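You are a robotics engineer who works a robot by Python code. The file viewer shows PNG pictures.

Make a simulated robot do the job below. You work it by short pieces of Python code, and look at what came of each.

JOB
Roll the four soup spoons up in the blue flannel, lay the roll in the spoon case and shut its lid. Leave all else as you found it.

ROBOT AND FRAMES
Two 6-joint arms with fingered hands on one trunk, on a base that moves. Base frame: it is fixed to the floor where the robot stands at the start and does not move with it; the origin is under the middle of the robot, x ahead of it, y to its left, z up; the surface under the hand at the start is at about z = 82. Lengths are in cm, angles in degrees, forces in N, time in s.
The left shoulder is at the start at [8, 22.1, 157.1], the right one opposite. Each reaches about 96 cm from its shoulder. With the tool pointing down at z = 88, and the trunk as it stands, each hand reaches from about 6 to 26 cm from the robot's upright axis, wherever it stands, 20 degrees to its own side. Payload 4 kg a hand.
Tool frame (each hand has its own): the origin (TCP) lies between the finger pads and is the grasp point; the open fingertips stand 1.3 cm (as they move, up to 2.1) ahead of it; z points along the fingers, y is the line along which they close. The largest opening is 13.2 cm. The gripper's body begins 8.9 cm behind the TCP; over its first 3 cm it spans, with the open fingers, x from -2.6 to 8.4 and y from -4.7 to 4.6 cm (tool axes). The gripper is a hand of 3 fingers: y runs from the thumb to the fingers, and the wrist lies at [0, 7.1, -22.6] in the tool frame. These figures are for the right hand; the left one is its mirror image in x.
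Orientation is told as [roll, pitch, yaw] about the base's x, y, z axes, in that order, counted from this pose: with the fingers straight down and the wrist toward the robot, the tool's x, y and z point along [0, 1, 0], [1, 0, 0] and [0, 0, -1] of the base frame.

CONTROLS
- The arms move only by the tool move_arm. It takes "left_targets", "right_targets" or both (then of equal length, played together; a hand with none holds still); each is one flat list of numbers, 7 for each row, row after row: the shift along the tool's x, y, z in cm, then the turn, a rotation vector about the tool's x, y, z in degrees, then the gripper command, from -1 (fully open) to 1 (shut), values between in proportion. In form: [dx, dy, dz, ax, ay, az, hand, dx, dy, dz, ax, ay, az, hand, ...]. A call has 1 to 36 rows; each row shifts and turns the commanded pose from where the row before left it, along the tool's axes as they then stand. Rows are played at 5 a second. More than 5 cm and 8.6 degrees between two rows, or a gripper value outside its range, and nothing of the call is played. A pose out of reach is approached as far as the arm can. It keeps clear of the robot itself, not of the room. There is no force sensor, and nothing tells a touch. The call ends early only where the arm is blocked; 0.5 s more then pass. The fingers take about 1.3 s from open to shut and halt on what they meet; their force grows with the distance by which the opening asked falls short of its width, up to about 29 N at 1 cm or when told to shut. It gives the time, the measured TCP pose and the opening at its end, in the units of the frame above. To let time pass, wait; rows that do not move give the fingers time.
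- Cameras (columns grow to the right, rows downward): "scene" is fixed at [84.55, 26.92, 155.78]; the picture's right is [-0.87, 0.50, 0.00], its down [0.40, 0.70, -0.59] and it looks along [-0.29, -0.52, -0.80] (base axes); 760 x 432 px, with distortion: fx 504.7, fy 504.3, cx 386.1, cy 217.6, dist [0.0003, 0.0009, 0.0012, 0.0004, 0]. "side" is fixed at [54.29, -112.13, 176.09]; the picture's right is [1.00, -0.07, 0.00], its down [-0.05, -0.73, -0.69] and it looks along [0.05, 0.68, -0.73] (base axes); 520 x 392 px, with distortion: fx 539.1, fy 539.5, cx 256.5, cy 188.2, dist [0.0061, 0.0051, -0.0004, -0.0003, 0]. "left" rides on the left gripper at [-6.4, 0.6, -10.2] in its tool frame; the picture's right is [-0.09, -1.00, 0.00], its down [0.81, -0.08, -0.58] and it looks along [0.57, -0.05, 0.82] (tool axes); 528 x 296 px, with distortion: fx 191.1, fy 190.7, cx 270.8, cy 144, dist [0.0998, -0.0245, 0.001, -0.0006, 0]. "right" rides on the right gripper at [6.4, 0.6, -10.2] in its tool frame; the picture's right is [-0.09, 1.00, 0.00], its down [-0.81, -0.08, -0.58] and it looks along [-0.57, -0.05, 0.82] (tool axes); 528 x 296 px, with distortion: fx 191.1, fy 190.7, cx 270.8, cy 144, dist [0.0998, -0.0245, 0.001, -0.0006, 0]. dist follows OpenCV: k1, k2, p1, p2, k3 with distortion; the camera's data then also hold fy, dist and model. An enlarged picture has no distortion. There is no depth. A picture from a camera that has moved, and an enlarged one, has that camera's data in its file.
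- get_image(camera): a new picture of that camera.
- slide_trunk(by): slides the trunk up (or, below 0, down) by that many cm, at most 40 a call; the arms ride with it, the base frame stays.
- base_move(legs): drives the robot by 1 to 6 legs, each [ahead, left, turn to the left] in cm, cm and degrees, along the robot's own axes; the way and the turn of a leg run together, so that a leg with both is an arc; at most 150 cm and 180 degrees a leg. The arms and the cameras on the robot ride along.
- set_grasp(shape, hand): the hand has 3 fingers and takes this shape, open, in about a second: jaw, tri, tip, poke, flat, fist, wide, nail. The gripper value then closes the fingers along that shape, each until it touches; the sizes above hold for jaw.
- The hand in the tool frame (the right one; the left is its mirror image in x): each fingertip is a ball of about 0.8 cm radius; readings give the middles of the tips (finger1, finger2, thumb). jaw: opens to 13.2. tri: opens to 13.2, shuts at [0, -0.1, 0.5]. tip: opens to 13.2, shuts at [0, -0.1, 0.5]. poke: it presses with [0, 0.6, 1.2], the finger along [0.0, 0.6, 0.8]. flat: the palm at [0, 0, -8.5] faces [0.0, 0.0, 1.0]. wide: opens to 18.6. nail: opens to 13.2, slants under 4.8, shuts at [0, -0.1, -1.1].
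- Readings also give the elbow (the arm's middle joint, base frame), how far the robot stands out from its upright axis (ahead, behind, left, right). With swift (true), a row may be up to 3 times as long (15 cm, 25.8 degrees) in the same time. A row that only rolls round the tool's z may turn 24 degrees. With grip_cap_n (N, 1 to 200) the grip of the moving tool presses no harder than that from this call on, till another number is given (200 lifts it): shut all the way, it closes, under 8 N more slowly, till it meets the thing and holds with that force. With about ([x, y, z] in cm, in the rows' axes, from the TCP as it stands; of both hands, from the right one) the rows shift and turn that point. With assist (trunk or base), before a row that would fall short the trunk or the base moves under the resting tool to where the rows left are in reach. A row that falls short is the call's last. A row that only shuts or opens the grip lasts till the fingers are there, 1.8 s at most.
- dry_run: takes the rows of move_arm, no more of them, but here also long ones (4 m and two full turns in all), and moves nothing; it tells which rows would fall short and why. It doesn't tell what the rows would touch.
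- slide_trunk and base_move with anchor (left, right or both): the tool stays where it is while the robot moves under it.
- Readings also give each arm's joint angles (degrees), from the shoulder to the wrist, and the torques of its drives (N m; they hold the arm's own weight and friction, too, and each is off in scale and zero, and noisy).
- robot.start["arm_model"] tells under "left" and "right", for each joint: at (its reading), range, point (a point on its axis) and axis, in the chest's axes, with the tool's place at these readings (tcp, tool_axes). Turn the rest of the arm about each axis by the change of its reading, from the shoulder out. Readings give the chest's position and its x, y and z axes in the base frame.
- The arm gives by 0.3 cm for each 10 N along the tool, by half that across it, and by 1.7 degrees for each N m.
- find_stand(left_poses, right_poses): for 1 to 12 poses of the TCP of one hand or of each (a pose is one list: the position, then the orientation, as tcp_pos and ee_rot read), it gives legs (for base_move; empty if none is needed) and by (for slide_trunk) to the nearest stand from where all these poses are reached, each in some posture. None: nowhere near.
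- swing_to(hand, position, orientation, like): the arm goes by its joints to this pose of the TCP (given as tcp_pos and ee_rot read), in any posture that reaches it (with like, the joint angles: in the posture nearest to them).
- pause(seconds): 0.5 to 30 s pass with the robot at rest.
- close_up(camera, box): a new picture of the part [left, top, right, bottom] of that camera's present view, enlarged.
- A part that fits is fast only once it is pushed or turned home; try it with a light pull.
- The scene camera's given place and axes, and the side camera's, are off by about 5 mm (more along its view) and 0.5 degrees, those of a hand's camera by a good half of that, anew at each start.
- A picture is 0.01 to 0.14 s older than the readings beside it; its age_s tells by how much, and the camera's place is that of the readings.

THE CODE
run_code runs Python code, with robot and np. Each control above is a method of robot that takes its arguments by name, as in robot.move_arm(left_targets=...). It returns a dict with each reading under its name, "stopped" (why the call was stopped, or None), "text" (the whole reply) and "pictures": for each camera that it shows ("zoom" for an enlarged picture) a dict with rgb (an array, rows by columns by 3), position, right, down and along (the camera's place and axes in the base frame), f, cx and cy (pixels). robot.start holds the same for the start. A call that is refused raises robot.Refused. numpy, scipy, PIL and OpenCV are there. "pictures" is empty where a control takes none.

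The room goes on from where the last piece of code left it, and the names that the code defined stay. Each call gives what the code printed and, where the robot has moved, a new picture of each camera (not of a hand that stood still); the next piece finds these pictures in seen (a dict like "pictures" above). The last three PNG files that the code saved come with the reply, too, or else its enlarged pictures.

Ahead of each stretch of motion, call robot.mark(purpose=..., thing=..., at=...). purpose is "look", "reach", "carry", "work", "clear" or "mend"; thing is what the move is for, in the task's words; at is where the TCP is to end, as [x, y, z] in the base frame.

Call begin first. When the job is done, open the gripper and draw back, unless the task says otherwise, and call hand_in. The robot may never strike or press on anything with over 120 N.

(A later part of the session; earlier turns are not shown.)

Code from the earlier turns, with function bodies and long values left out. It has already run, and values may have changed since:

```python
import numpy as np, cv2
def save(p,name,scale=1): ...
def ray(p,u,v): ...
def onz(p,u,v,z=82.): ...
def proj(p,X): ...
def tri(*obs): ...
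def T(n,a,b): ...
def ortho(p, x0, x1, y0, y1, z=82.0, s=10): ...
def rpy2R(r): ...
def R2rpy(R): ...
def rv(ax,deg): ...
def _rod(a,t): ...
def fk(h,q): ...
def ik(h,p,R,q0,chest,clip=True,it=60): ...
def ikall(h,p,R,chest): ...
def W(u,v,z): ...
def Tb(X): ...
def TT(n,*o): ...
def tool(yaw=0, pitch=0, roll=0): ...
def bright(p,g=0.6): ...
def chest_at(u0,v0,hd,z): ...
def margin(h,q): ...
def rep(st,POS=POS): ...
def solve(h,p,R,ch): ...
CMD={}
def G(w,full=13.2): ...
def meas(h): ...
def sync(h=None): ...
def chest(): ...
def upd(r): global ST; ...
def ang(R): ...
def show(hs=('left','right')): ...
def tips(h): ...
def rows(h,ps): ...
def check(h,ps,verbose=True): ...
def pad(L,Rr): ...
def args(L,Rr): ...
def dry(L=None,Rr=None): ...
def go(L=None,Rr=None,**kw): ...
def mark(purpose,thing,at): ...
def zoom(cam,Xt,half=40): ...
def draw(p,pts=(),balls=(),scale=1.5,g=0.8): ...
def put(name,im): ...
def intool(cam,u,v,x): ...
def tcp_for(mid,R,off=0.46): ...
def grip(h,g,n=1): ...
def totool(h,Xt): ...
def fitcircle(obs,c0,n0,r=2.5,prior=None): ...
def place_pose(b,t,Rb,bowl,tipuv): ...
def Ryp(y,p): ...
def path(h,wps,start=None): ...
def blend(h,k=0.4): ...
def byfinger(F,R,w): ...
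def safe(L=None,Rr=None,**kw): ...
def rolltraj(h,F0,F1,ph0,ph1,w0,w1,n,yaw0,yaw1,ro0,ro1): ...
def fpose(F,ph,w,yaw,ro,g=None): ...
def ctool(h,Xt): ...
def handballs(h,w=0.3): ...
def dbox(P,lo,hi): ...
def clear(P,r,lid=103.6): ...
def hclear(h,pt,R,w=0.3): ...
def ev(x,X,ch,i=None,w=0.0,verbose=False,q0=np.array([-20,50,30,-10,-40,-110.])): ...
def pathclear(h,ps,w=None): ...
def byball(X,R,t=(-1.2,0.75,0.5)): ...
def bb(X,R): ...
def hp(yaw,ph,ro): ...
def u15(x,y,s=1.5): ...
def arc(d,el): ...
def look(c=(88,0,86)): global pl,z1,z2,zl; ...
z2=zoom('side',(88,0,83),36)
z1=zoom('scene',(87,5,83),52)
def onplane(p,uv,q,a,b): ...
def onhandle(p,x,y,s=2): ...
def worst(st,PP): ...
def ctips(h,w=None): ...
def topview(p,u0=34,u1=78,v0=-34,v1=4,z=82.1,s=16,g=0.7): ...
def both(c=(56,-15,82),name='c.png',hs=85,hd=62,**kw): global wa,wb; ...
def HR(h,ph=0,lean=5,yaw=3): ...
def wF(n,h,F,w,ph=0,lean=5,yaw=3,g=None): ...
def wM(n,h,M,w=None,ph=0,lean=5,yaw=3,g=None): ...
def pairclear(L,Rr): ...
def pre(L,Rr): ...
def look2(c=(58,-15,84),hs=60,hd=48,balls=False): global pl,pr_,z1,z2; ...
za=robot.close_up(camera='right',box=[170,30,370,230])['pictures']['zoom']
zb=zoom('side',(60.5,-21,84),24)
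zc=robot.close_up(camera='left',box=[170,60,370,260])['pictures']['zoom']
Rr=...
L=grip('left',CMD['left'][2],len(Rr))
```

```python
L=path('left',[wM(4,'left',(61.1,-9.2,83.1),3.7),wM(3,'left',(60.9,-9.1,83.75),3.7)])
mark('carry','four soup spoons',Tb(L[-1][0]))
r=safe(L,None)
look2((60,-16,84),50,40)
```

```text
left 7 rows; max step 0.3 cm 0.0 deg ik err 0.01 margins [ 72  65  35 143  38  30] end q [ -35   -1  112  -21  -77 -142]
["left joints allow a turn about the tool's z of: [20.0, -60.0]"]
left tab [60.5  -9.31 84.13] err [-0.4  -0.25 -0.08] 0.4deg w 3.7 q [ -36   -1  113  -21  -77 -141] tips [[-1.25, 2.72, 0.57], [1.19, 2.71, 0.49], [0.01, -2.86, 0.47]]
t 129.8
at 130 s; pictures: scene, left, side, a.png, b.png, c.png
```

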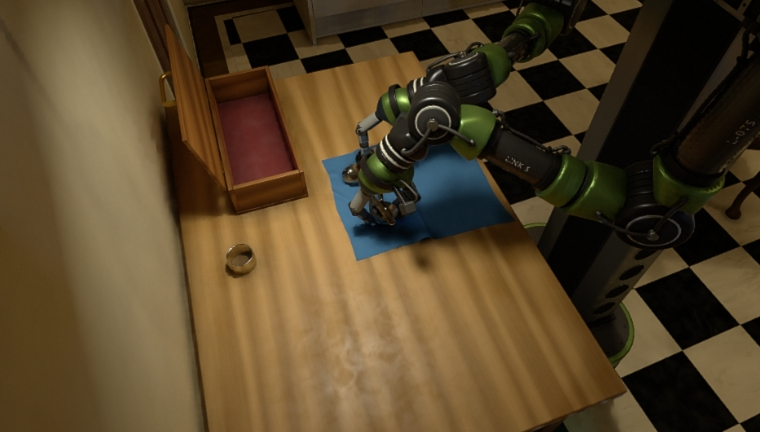

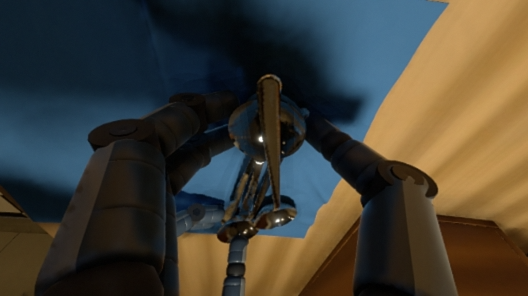

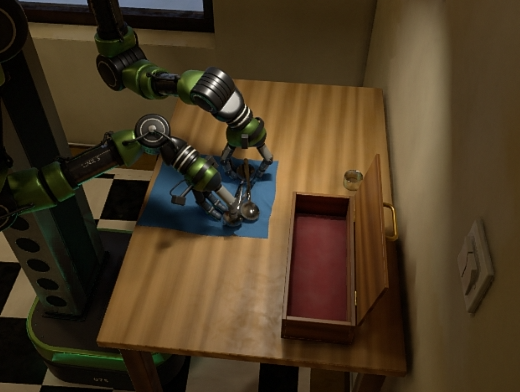

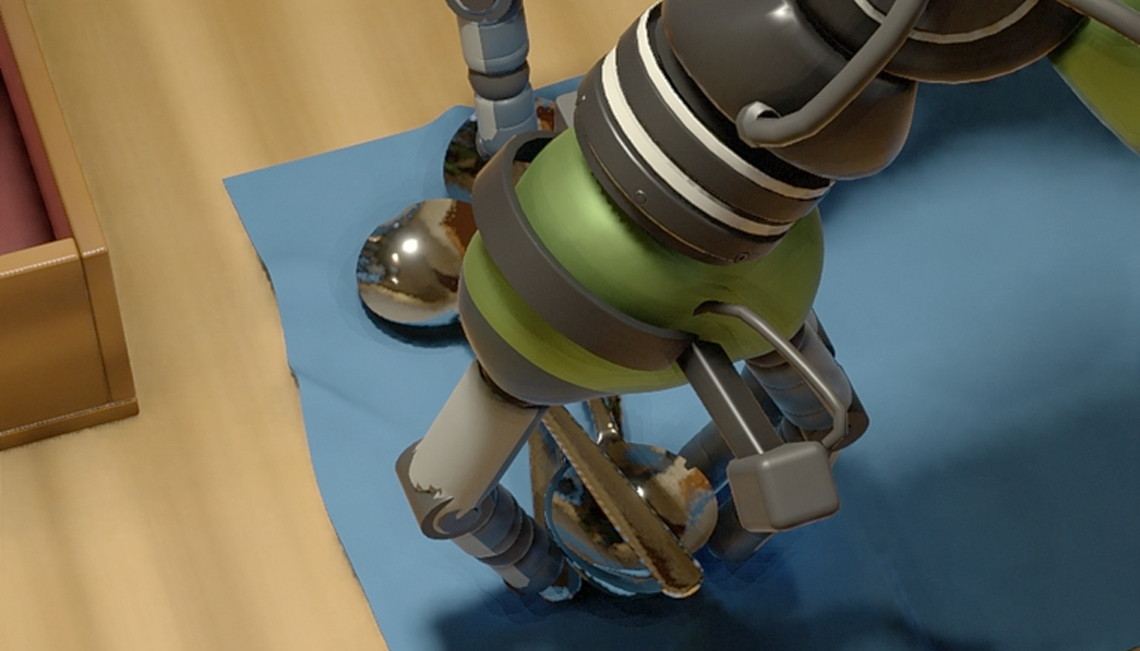

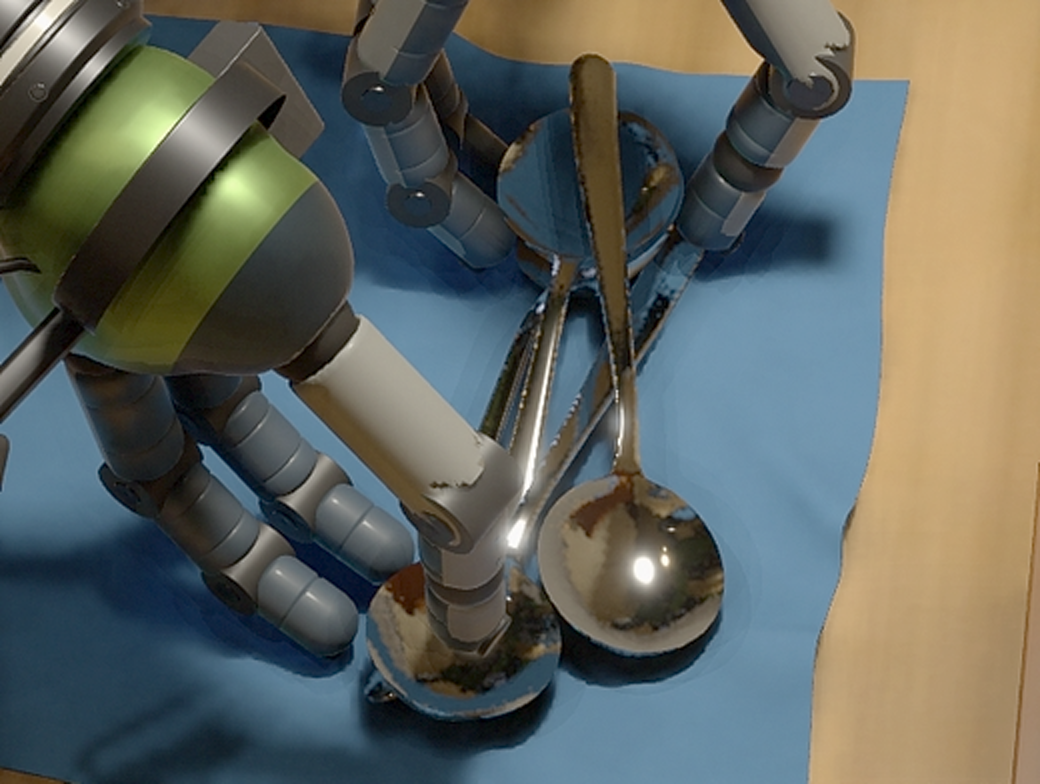

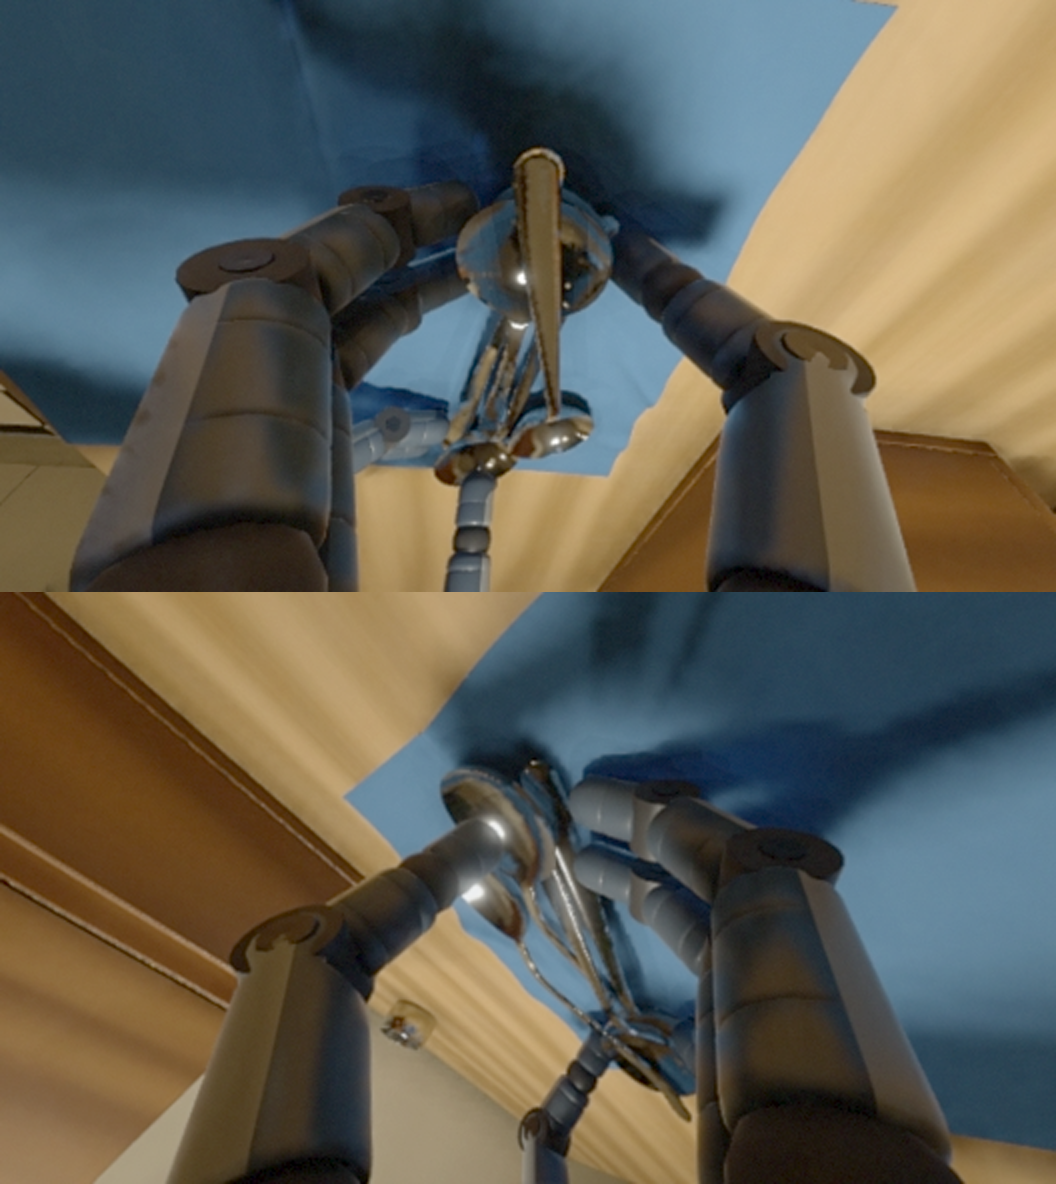

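```python
L=path('left',[wM(3,'left',(60.4,-9.0,83.75),3.7),wM(7,'left',(56.7,-8.7,83.7),3.7,0,7)])
Rr=path('right',[wF(3,'right',(55.2,-21.2,83.3),2.2,10,9,21),wF(7,'right',(52.1,-19.7,83.3),2.2,7.5,10,8)])
pre(L,Rr)
print([np.round(Tb(p+R@np.array([0,-(1-g)*3.3-.88,.4])),1).tolist() for p,R,g in Rr])
mark('carry','four soup spoons',Tb(L[-1][0]))
r=safe(L,Rr)
look2((58,-16,84),50,40)
```

```text
left {'wall': 29.9, 'case': 11.2, 'lid': 21.3, 'ring': 17.3, 'table': 0.7}
right {'wall': 35.7, 'case': 11.2, 'lid': 24.4, 'ring': 27.4, 'table': 0.2}
hands apart 3.3
[[59.4, -23.2, 84.6], [59.1, -23.0, 84.3], [58.7, -22.7, 84.1], [58.3, -22.4, 84.0], [57.8, -22.0, 84.0], [57.3, -21.6, 84.0], [56.8, -21.2, 84.0], [56.4, -20.8, 83.9], [56.1, -20.5, 83.9], [55.9, -20.3, 83.9]]
left 10 rows; max step 0.7 cm 0.3 deg ik err 0.01 margins [ 70  59  28 143  38  30] end q [ -37   -7  119  -21  -77 -139]
right 10 rows; max step 0.6 cm 5.4 deg ik err 0.02 margins [ 76  41  16 117  49  30] end q [ -23  -25  131  -19  -61 -142]
["left joints allow a turn about the tool's z of: [30.0, -60.0]", "right joints allow a turn about the tool's z of: [80.0, -20.0]"]
left tab [56.37 -8.8  84.25] err [-0.33 -0.16  0.09] 0.3deg w 3.65 q [ -38   -8  119  -22  -77 -138] tips [[-1.25, 2.72, 0.57], [1.19, 2.57, 0.5], [-0.03, -2.73, 0.43]]
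right tab [ 54.08 -20.19  84.1 ] err [ 0.19 -0.11  0.07] 0.2deg w 2.31 q [ -24  -26  131  -19  -61 -142] tips [[1.26, 1.9, 0.49], [-1.18, 1.93, 0.5], [0.04, -2.03, 0.36]]
t 132.5
at 133 s; pictures: scene, right, left, side, a.png, b.png, c.png
```

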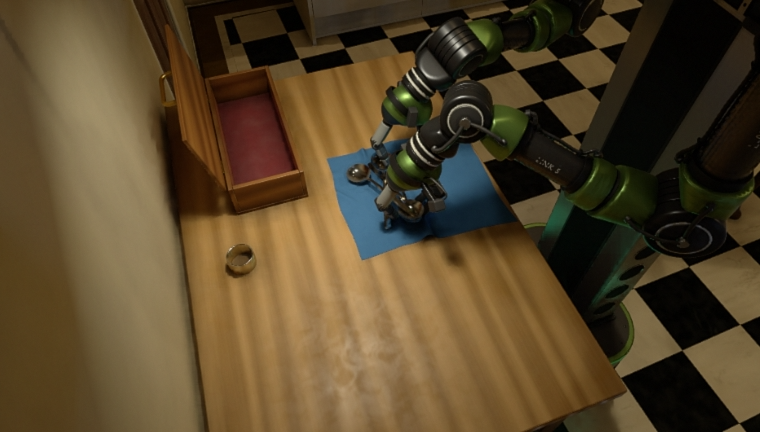

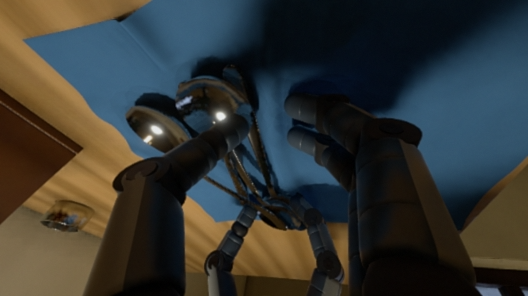

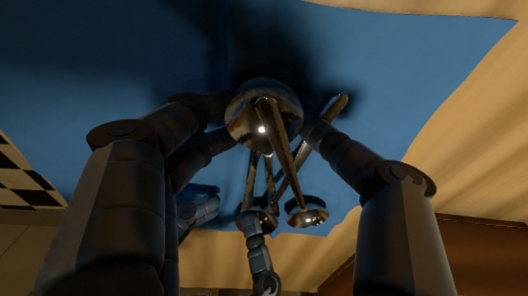

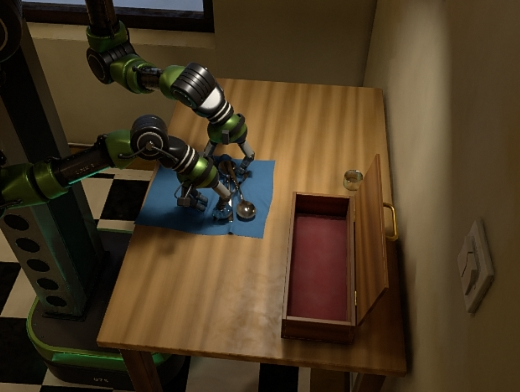

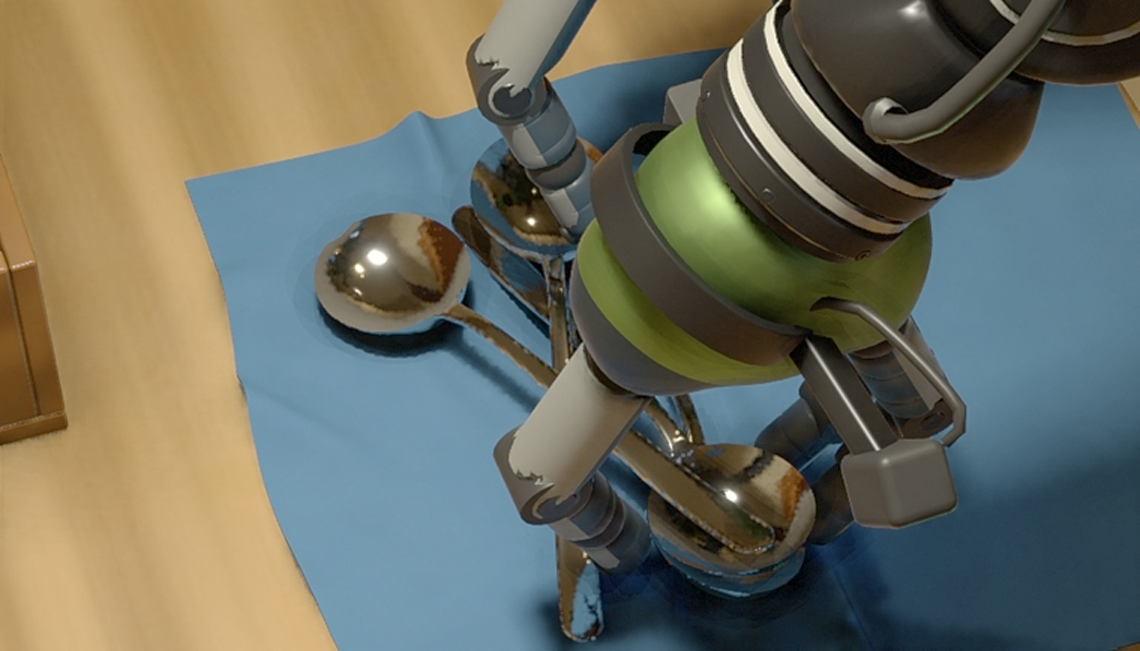

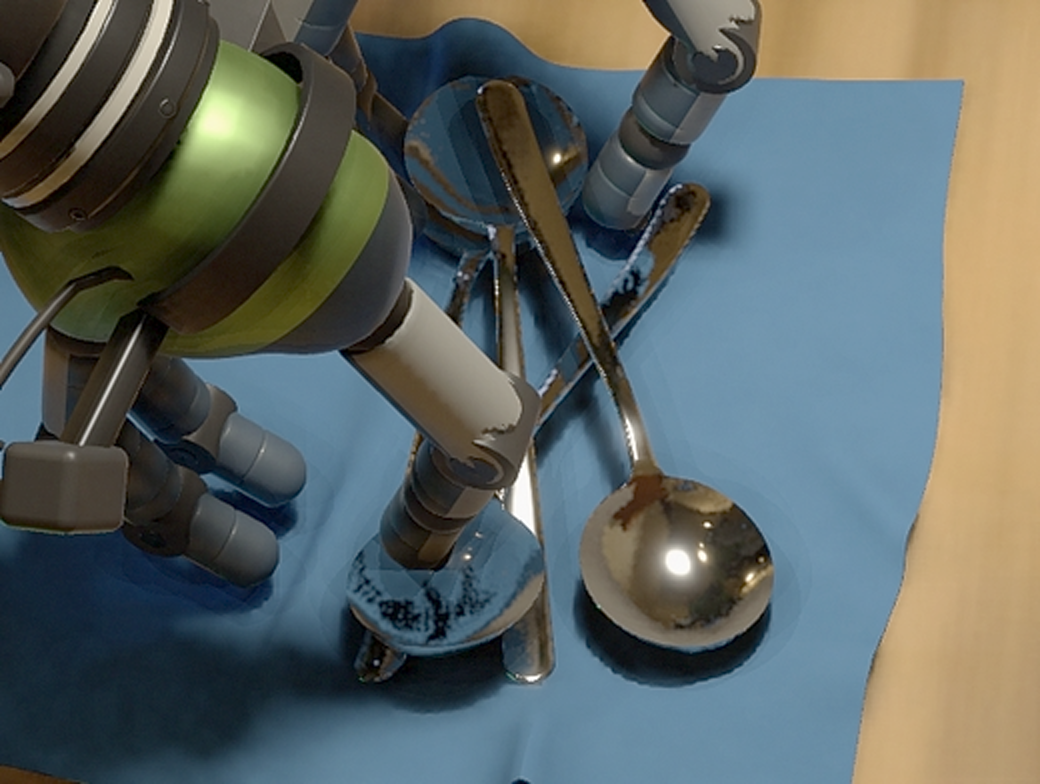

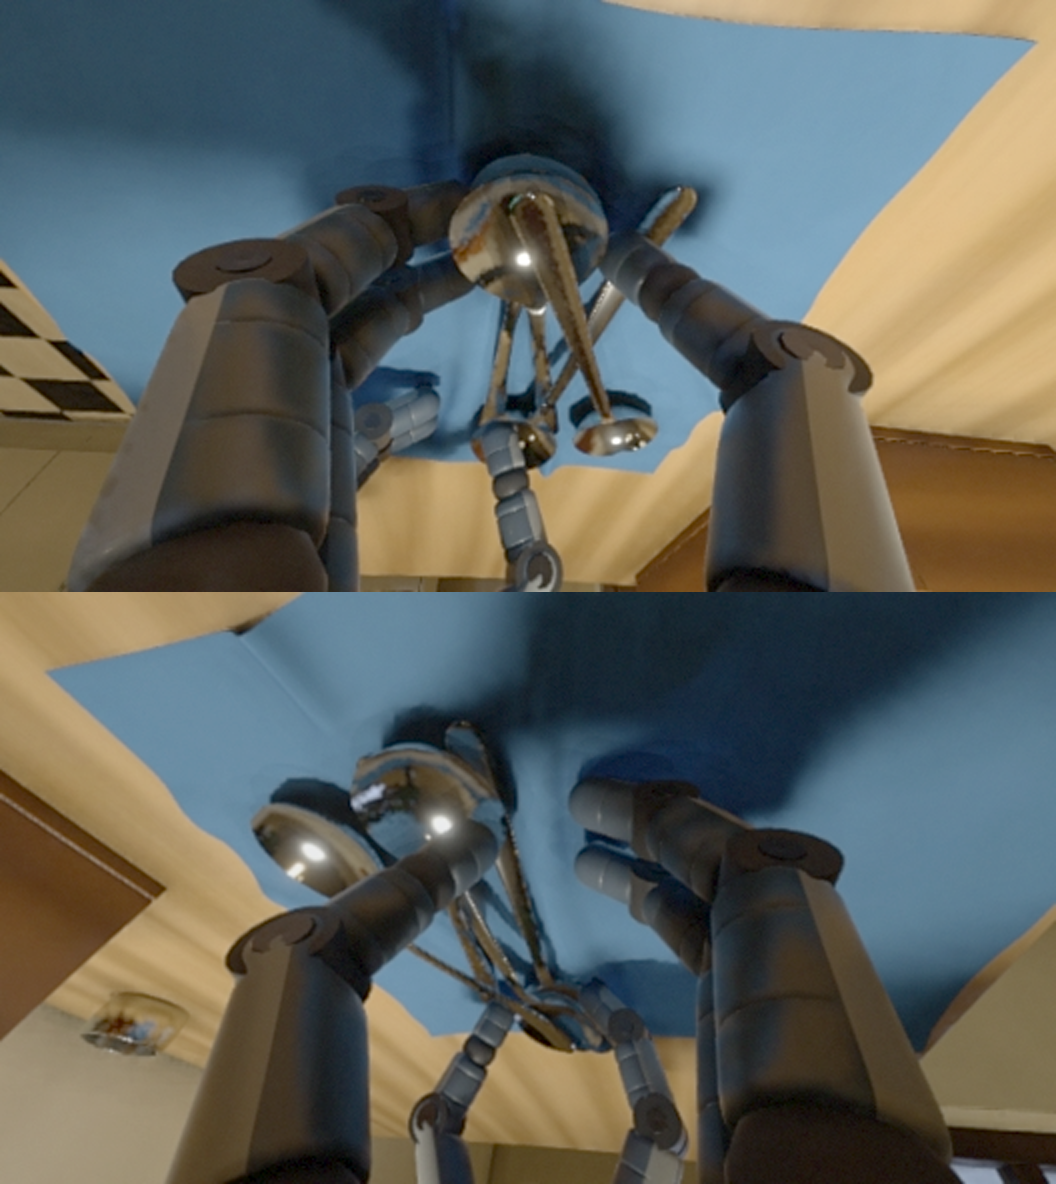

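```python
Dc=TT('D centre',(z1,*u15(392,273)),(z2,*u15(678,565,2)))
Dj=TT('D junction',(z1,*u15(447,311)),(z2,*u15(648,474,2)))
Dt=TT('D tip',(z1,*u15(765,545)),(z2,*u15(497,85,2)))
Bc=TT('B centre',(z1,*u15(540,193)),(z2,*u15(446,575,2)))
TT('B tip',(z1,*u15(583,638)),(z2,*u15(692,187,2)))
TT('C centre',(z1,*u15(731,508)),(z2,*u15(496,152,2)))
TT('A tip',(z1,*u15(463,208)),(z2,*u15(528,680,2)))
for X in (Dj,Dt): print(np.degrees(np.arctan2(X[1]-Dc[1],X[0]-Dc[0])))
print(np.degrees(np.arctan2(Dt[1]-Dj[1],Dt[0]-Dj[0])))
```

```text
D centre base [ 57.38 -31.32  83.36] table [ 62.16 -20.23  83.36] [0.05, 0.05]
D junction base [ 56.83 -28.85  83.83] table [ 61.17 -17.91  83.83] [0.03, 0.03]
D tip base [ 53.72 -16.45  84.83] table [55.83 -6.29 84.83] [0.02, 0.02]
B centre base [ 52.09 -31.63  83.74] table [ 57.02 -21.5   83.74] [0.05, 0.05]
B tip base [ 58.55 -17.8   82.23] table [60.82 -6.73 82.23] [0.05, 0.05]
C centre base [ 53.63 -18.31  84.31] table [56.08 -8.14 84.31] [0.01, 0.01]
A tip base [ 53.79 -33.55  82.15] table [ 59.04 -23.08  82.15] [0.03, 0.03]
113.05089304350861
114.42497496326973
114.69628216741314
at 133 s; pictures: none, as the robot has not moved
```

```python
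RD=hp(-65.7,-2.5,0);MD=np.array([62.2,-20.33,83.17])
L=path('left',[wM(2,'left',(56.7,-8.7,83.5),3.7,0,7),wM(4,'left',(56.7,-8.7,83.5),5.6,0,7),wM(3,'left',(57.5,-7.5,87.2),5.6,0,13),wM(6,'left',(64.5,-4.5,87.5),3.2,0,22),(2,None,None,None)])
Rr=path('right',[wF(3,'right',(52.6,-20.2,86.3),2.6,5,9,12),(4,(58,-21.2,87.8),hp(-30,0,7),G(5.0)),(6,tcp_for(MD+[0,0,3.0],RD),hp(-64,-2,1),G(6.2)),(4,tcp_for(MD,RD),RD,G(6.2))])
pre(L,Rr)
mark('reach','fourth soup spoon',Tb(Rr[-1][0]))
r=safe(L,Rr)
look2((60,-18,84),50,36,balls=True)
```

```text
left {'wall': 26.4, 'case': 13.8, 'lid': 22.1, 'ring': 15.9, 'table': 0.5}
right {'wall': 29.3, 'case': 6.6, 'lid': 18.9, 'ring': 21.4, 'table': 0.2}
hands apart 2.4
left 17 rows; max step 1.8 cm 2.0 deg ik err 0.01 margins [ 69  58  22 143  38  20] end q [ -16   -3  118    3  -71 -152]
right 17 rows; max step 1.3 cm 5.7 deg ik err 0.01 margins [ 83  42  13 124   7  29] end q [ -24    3  107  -39 -106 -103]
["left joints allow a turn about the tool's z of: [10.0, -70.0]", "right joints allow a turn about the tool's z of: [10.0, -70.0]"]
left tab [64.35 -4.49 87.86] err [-0.14 -0.16 -0.07] 0.0deg w 3.27 q [ -16   -4  119    3  -71 -152] tips [[-1.16, 2.44, 0.49], [1.18, 2.38, 0.52], [0.12, -2.55, 0.39]]
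right tab [ 62.24 -20.28  83.61] err [ 0.03  0.07 -0.02] 0.4deg w 6.13 q [ -24    3  108  -39 -106 -103] tips [[1.22, 3.79, 0.57], [-1.25, 3.75, 0.61], [0.07, -4.03, 0.4]]
t 136.4
at 137 s; pictures: scene, right, left, side, a.png, b.png, c.png
```

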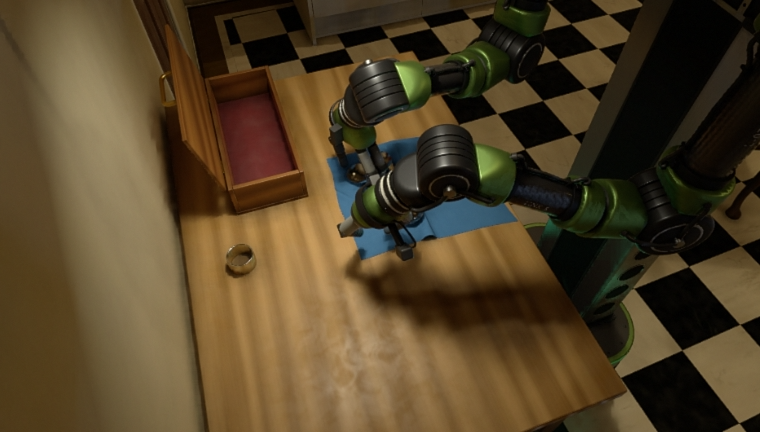

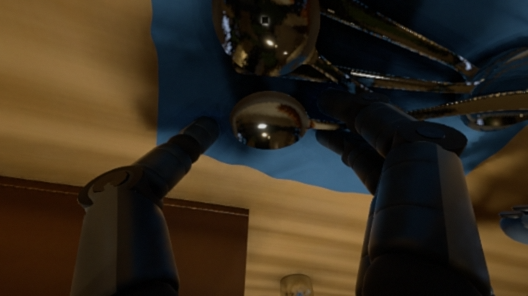

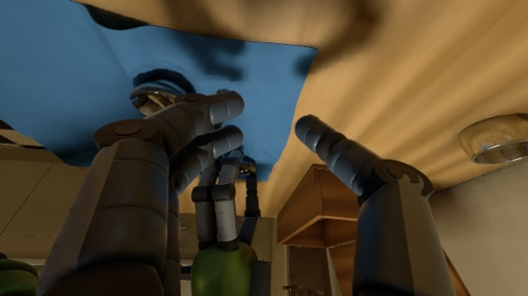

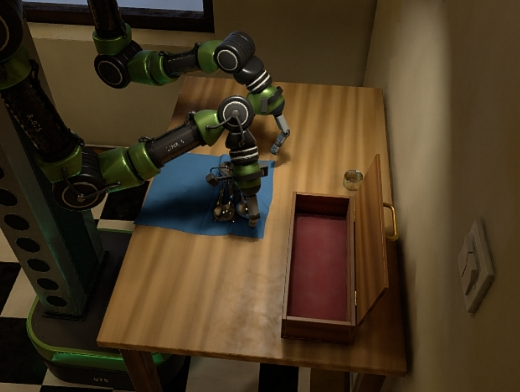

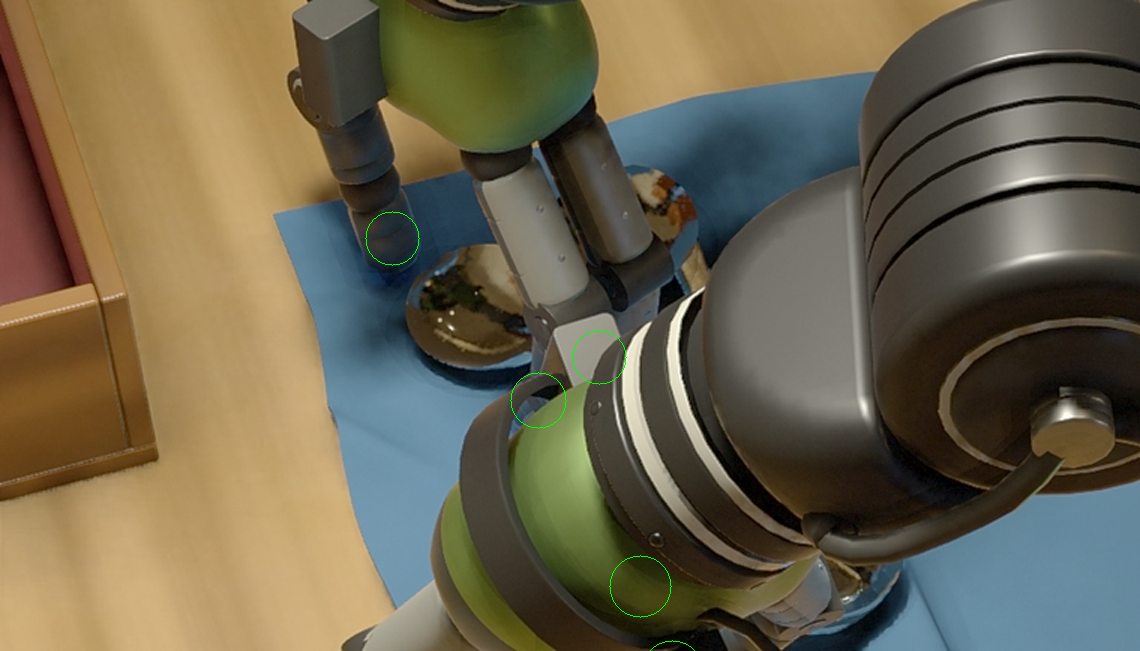

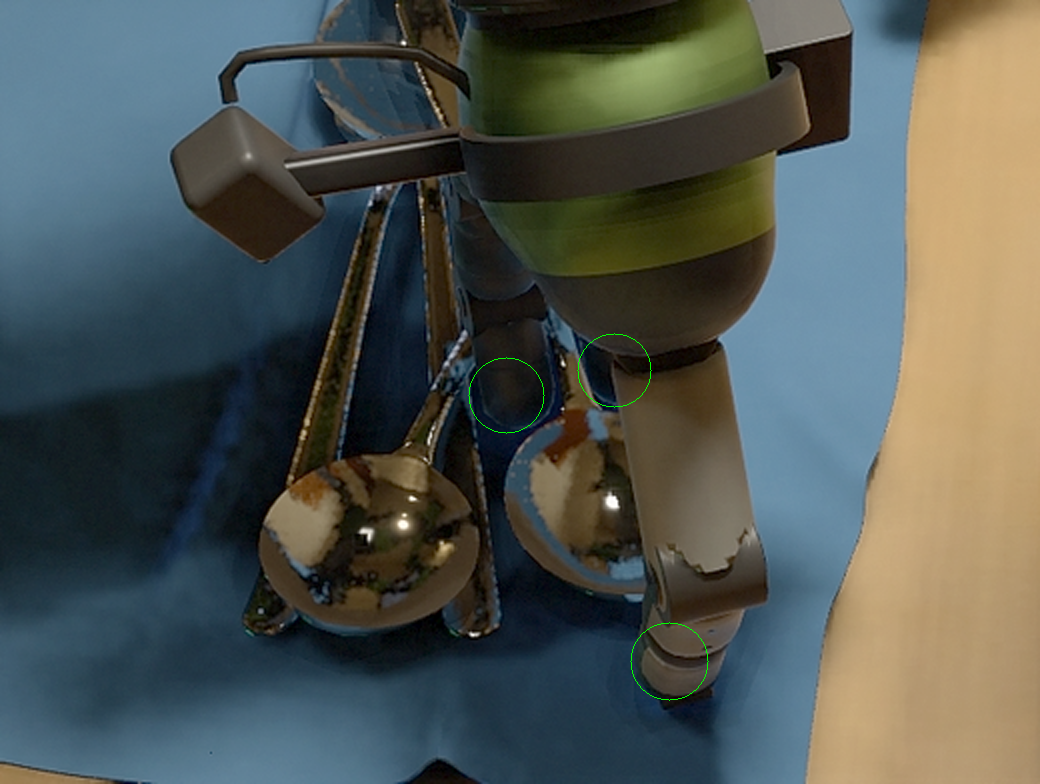

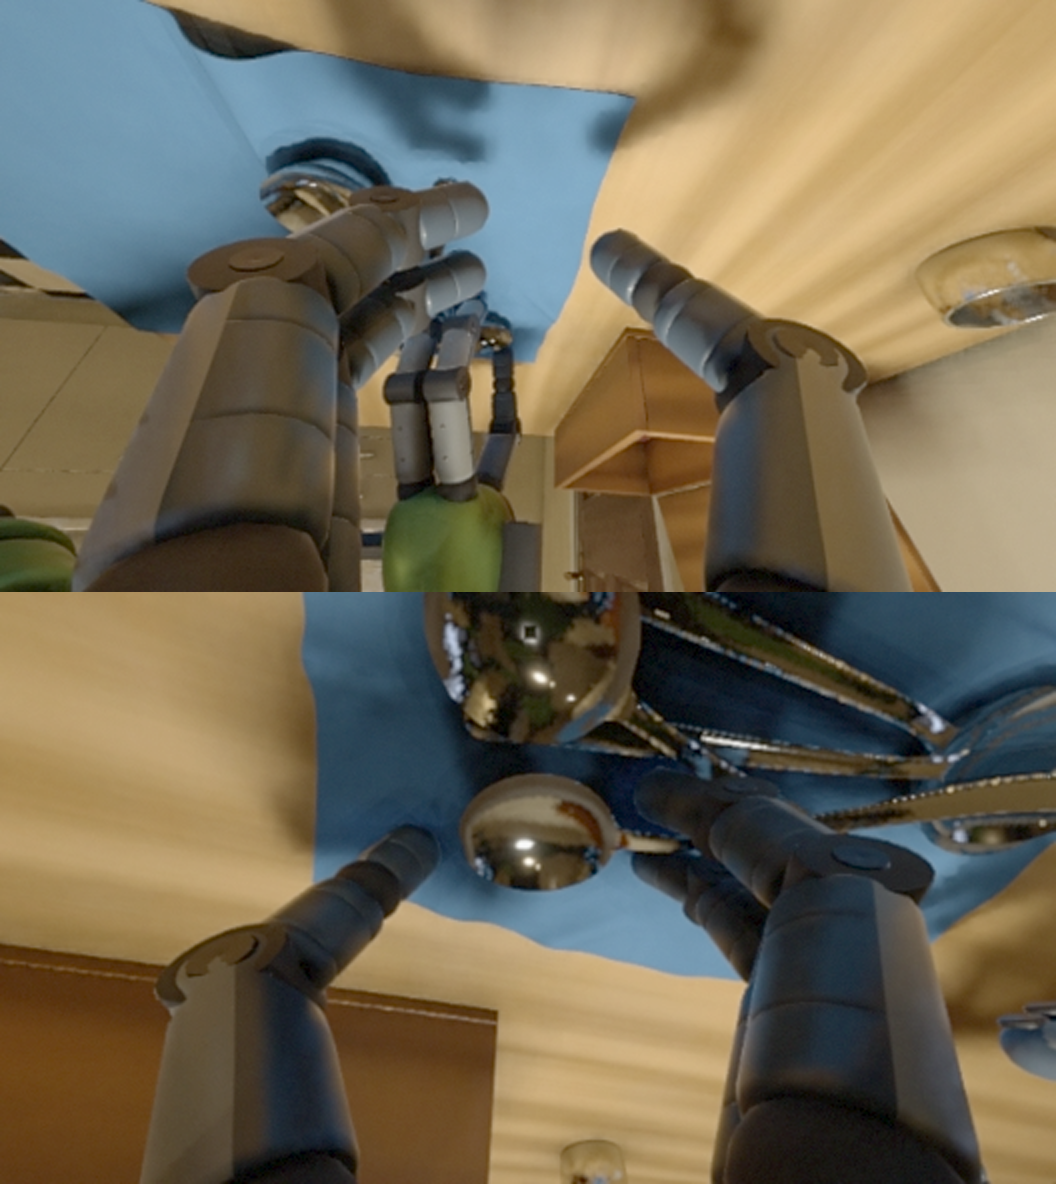

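```python
for ph,ro in ((-2.5,0),(-7,0),(-7,5),(-7,-5),(-10,0)):
    RE=hp(-85,ph,ro);print(ph,ro,solve('right',W(*tcp_for((57.1,-21.4,85.1),RE)),RE,chest())[0].round())
```

```text
-2.5 0 [ -25.   -1.  115.  -42. -121.  -90.]
-7 0 [ -22.   -1.  117.  -37. -120.  -91.]
-7 5 [ -23.   -4.  120.  -37. -117.  -87.]
-7 -5 [ -21.    2.  113.  -37. -124.  -94.]
-10 0 [ -20.   -2.  117.  -34. -120.  -91.]
at 137 s; pictures: none, as the robot has not moved
```

```python
RE=hp(-80,-3,8);ME=np.array([57.2,-21.3,85.15])
Rr=path('right',[(5,None,None,G(3.8)),(3,tcp_for(MD+[-0.2,0,2.0],RD),hp(-66,-2.5,2),None),(6,tcp_for(ME,RE),RE,None)])
L=grip('left',CMD['left'][2],len(Rr));pre(L,Rr)
mark('carry','fourth soup spoon',Tb(Rr[-1][0]))
r=safe(None,Rr,grip_cap_n=8)
look2((59,-18,84),50,36)
```

```text
left {'wall': 26.4, 'case': 14.6, 'lid': 22.1, 'ring': 15.9, 'table': 4.2}
right {'wall': 29.3, 'case': 6.7, 'lid': 18.9, 'ring': 21.4, 'table': 0.2}
hands apart 5.8
right 14 rows; max step 1.1 cm 2.5 deg ik err 0.02 margins [ 80  60  26 123   2  68] end q [ -27   -6  121  -41 -113  -88]
["right joints allow a turn about the tool's z of: [0.0, -90.0]"]
right tab [ 57.24 -21.33  85.48] err [ 0.1   0.   -0.12] 0.2deg w 4.15 q [ -27   -6  121  -41 -113  -88] tips [[1.22, 2.78, 0.56], [-1.22, 2.72, 0.52], [0.03, -2.85, 0.37]]
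t 140.7
at 141 s; pictures: scene, right, side, a.png, b.png, c.png
```

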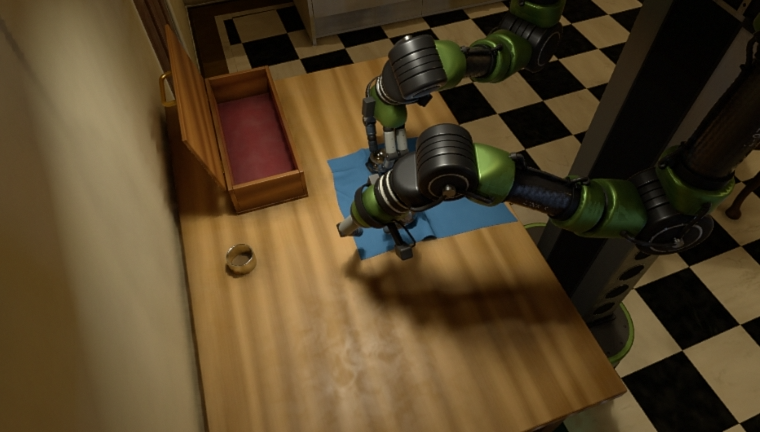

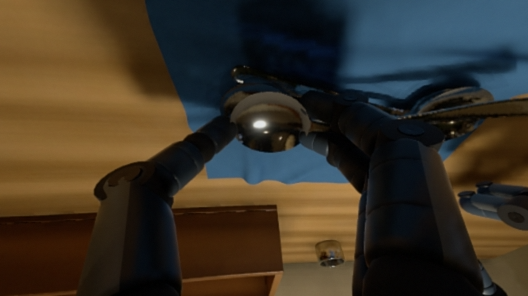

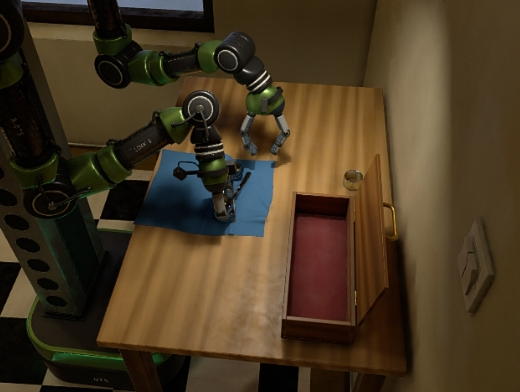

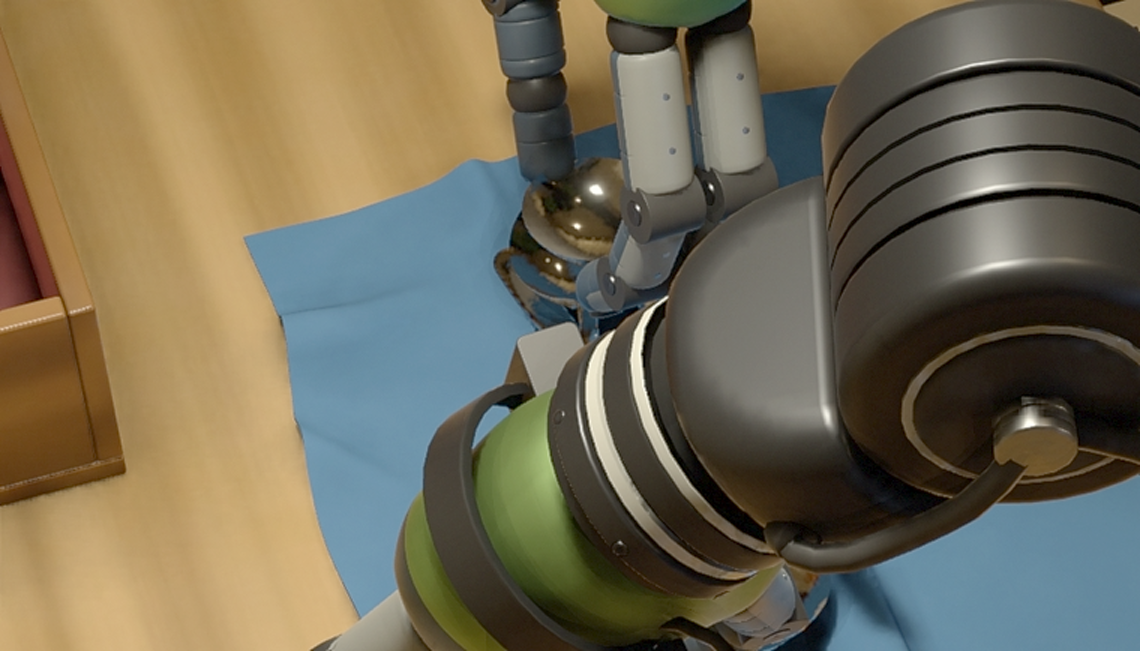

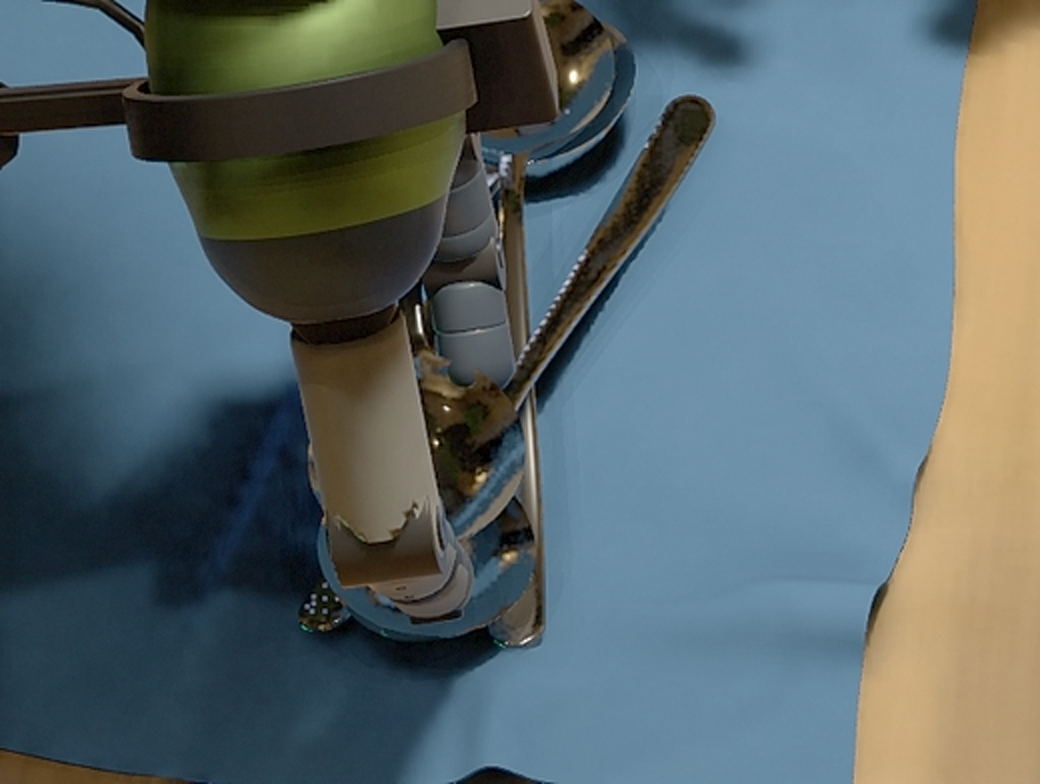

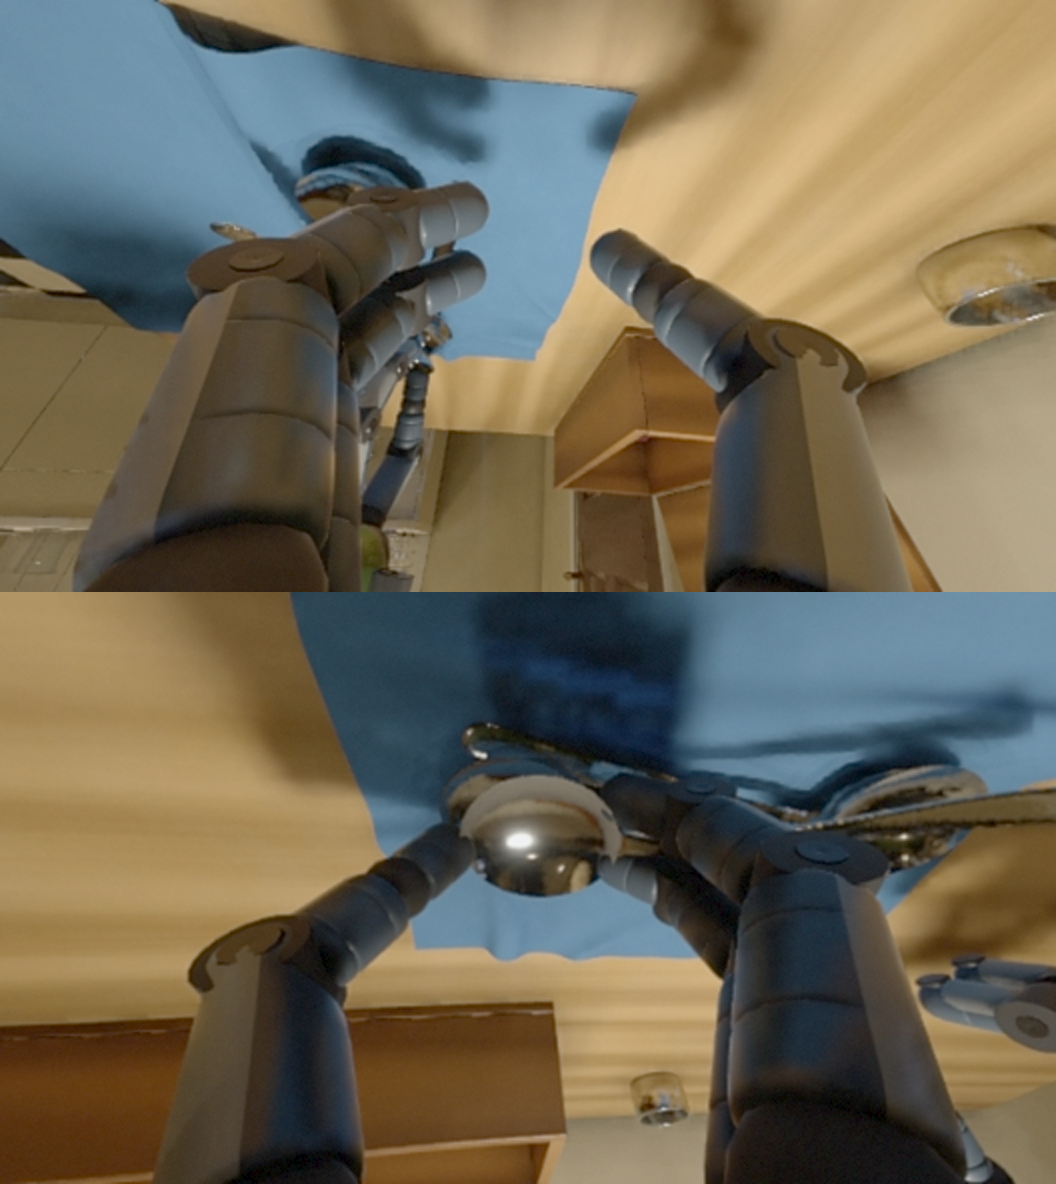

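```python
RE=hp(-87,-2,15);ME=np.array([57.1,-21.35,84.75])
Rr=path('right',[(3,tcp_for(ME,RE),RE,None),(4,None,None,G(5.8)),(3,tcp_for(ME+[0,-0.3,3.2],RE),hp(-78,-1,15),None),(9,(63.5,-23,87.8),hp(-8,0,5),G(3.2))])
L=grip('left',CMD['left'][2],len(Rr));pre(L,Rr)
mark('carry','fourth soup spoon',tcp_for(ME,RE))
r=safe(None,Rr)
look2((59,-15,84),55,42)
both(c=(56,-15,82))
```

```text
left {'wall': 26.4, 'case': 14.6, 'lid': 22.1, 'ring': 15.9, 'table': 4.2}
right {'wall': 27.4, 'case': 3.9, 'lid': 16.4, 'ring': 21.6, 'table': 1.6}
hands apart 7.8
right 19 rows; max step 1.5 cm 7.8 deg ik err 0.00 margins [ 77  56  19 119   2  12] end q [ -12   -4  122   -9  -79 -160]
["right joints allow a turn about the tool's z of: [70.0, -10.0]"]
right tab [ 63.52 -23.03  87.56] err [ 0.02 -0.03 -0.24] 0.1deg w 3.37 q [ -12   -5  123   -9  -78 -160] tips [[1.2, 2.42, 0.51], [-1.22, 2.35, 0.56], [0.03, -2.42, 0.43]]
t 145.7
at 146 s; pictures: scene, right, side, a.png, b.png, c.png
```

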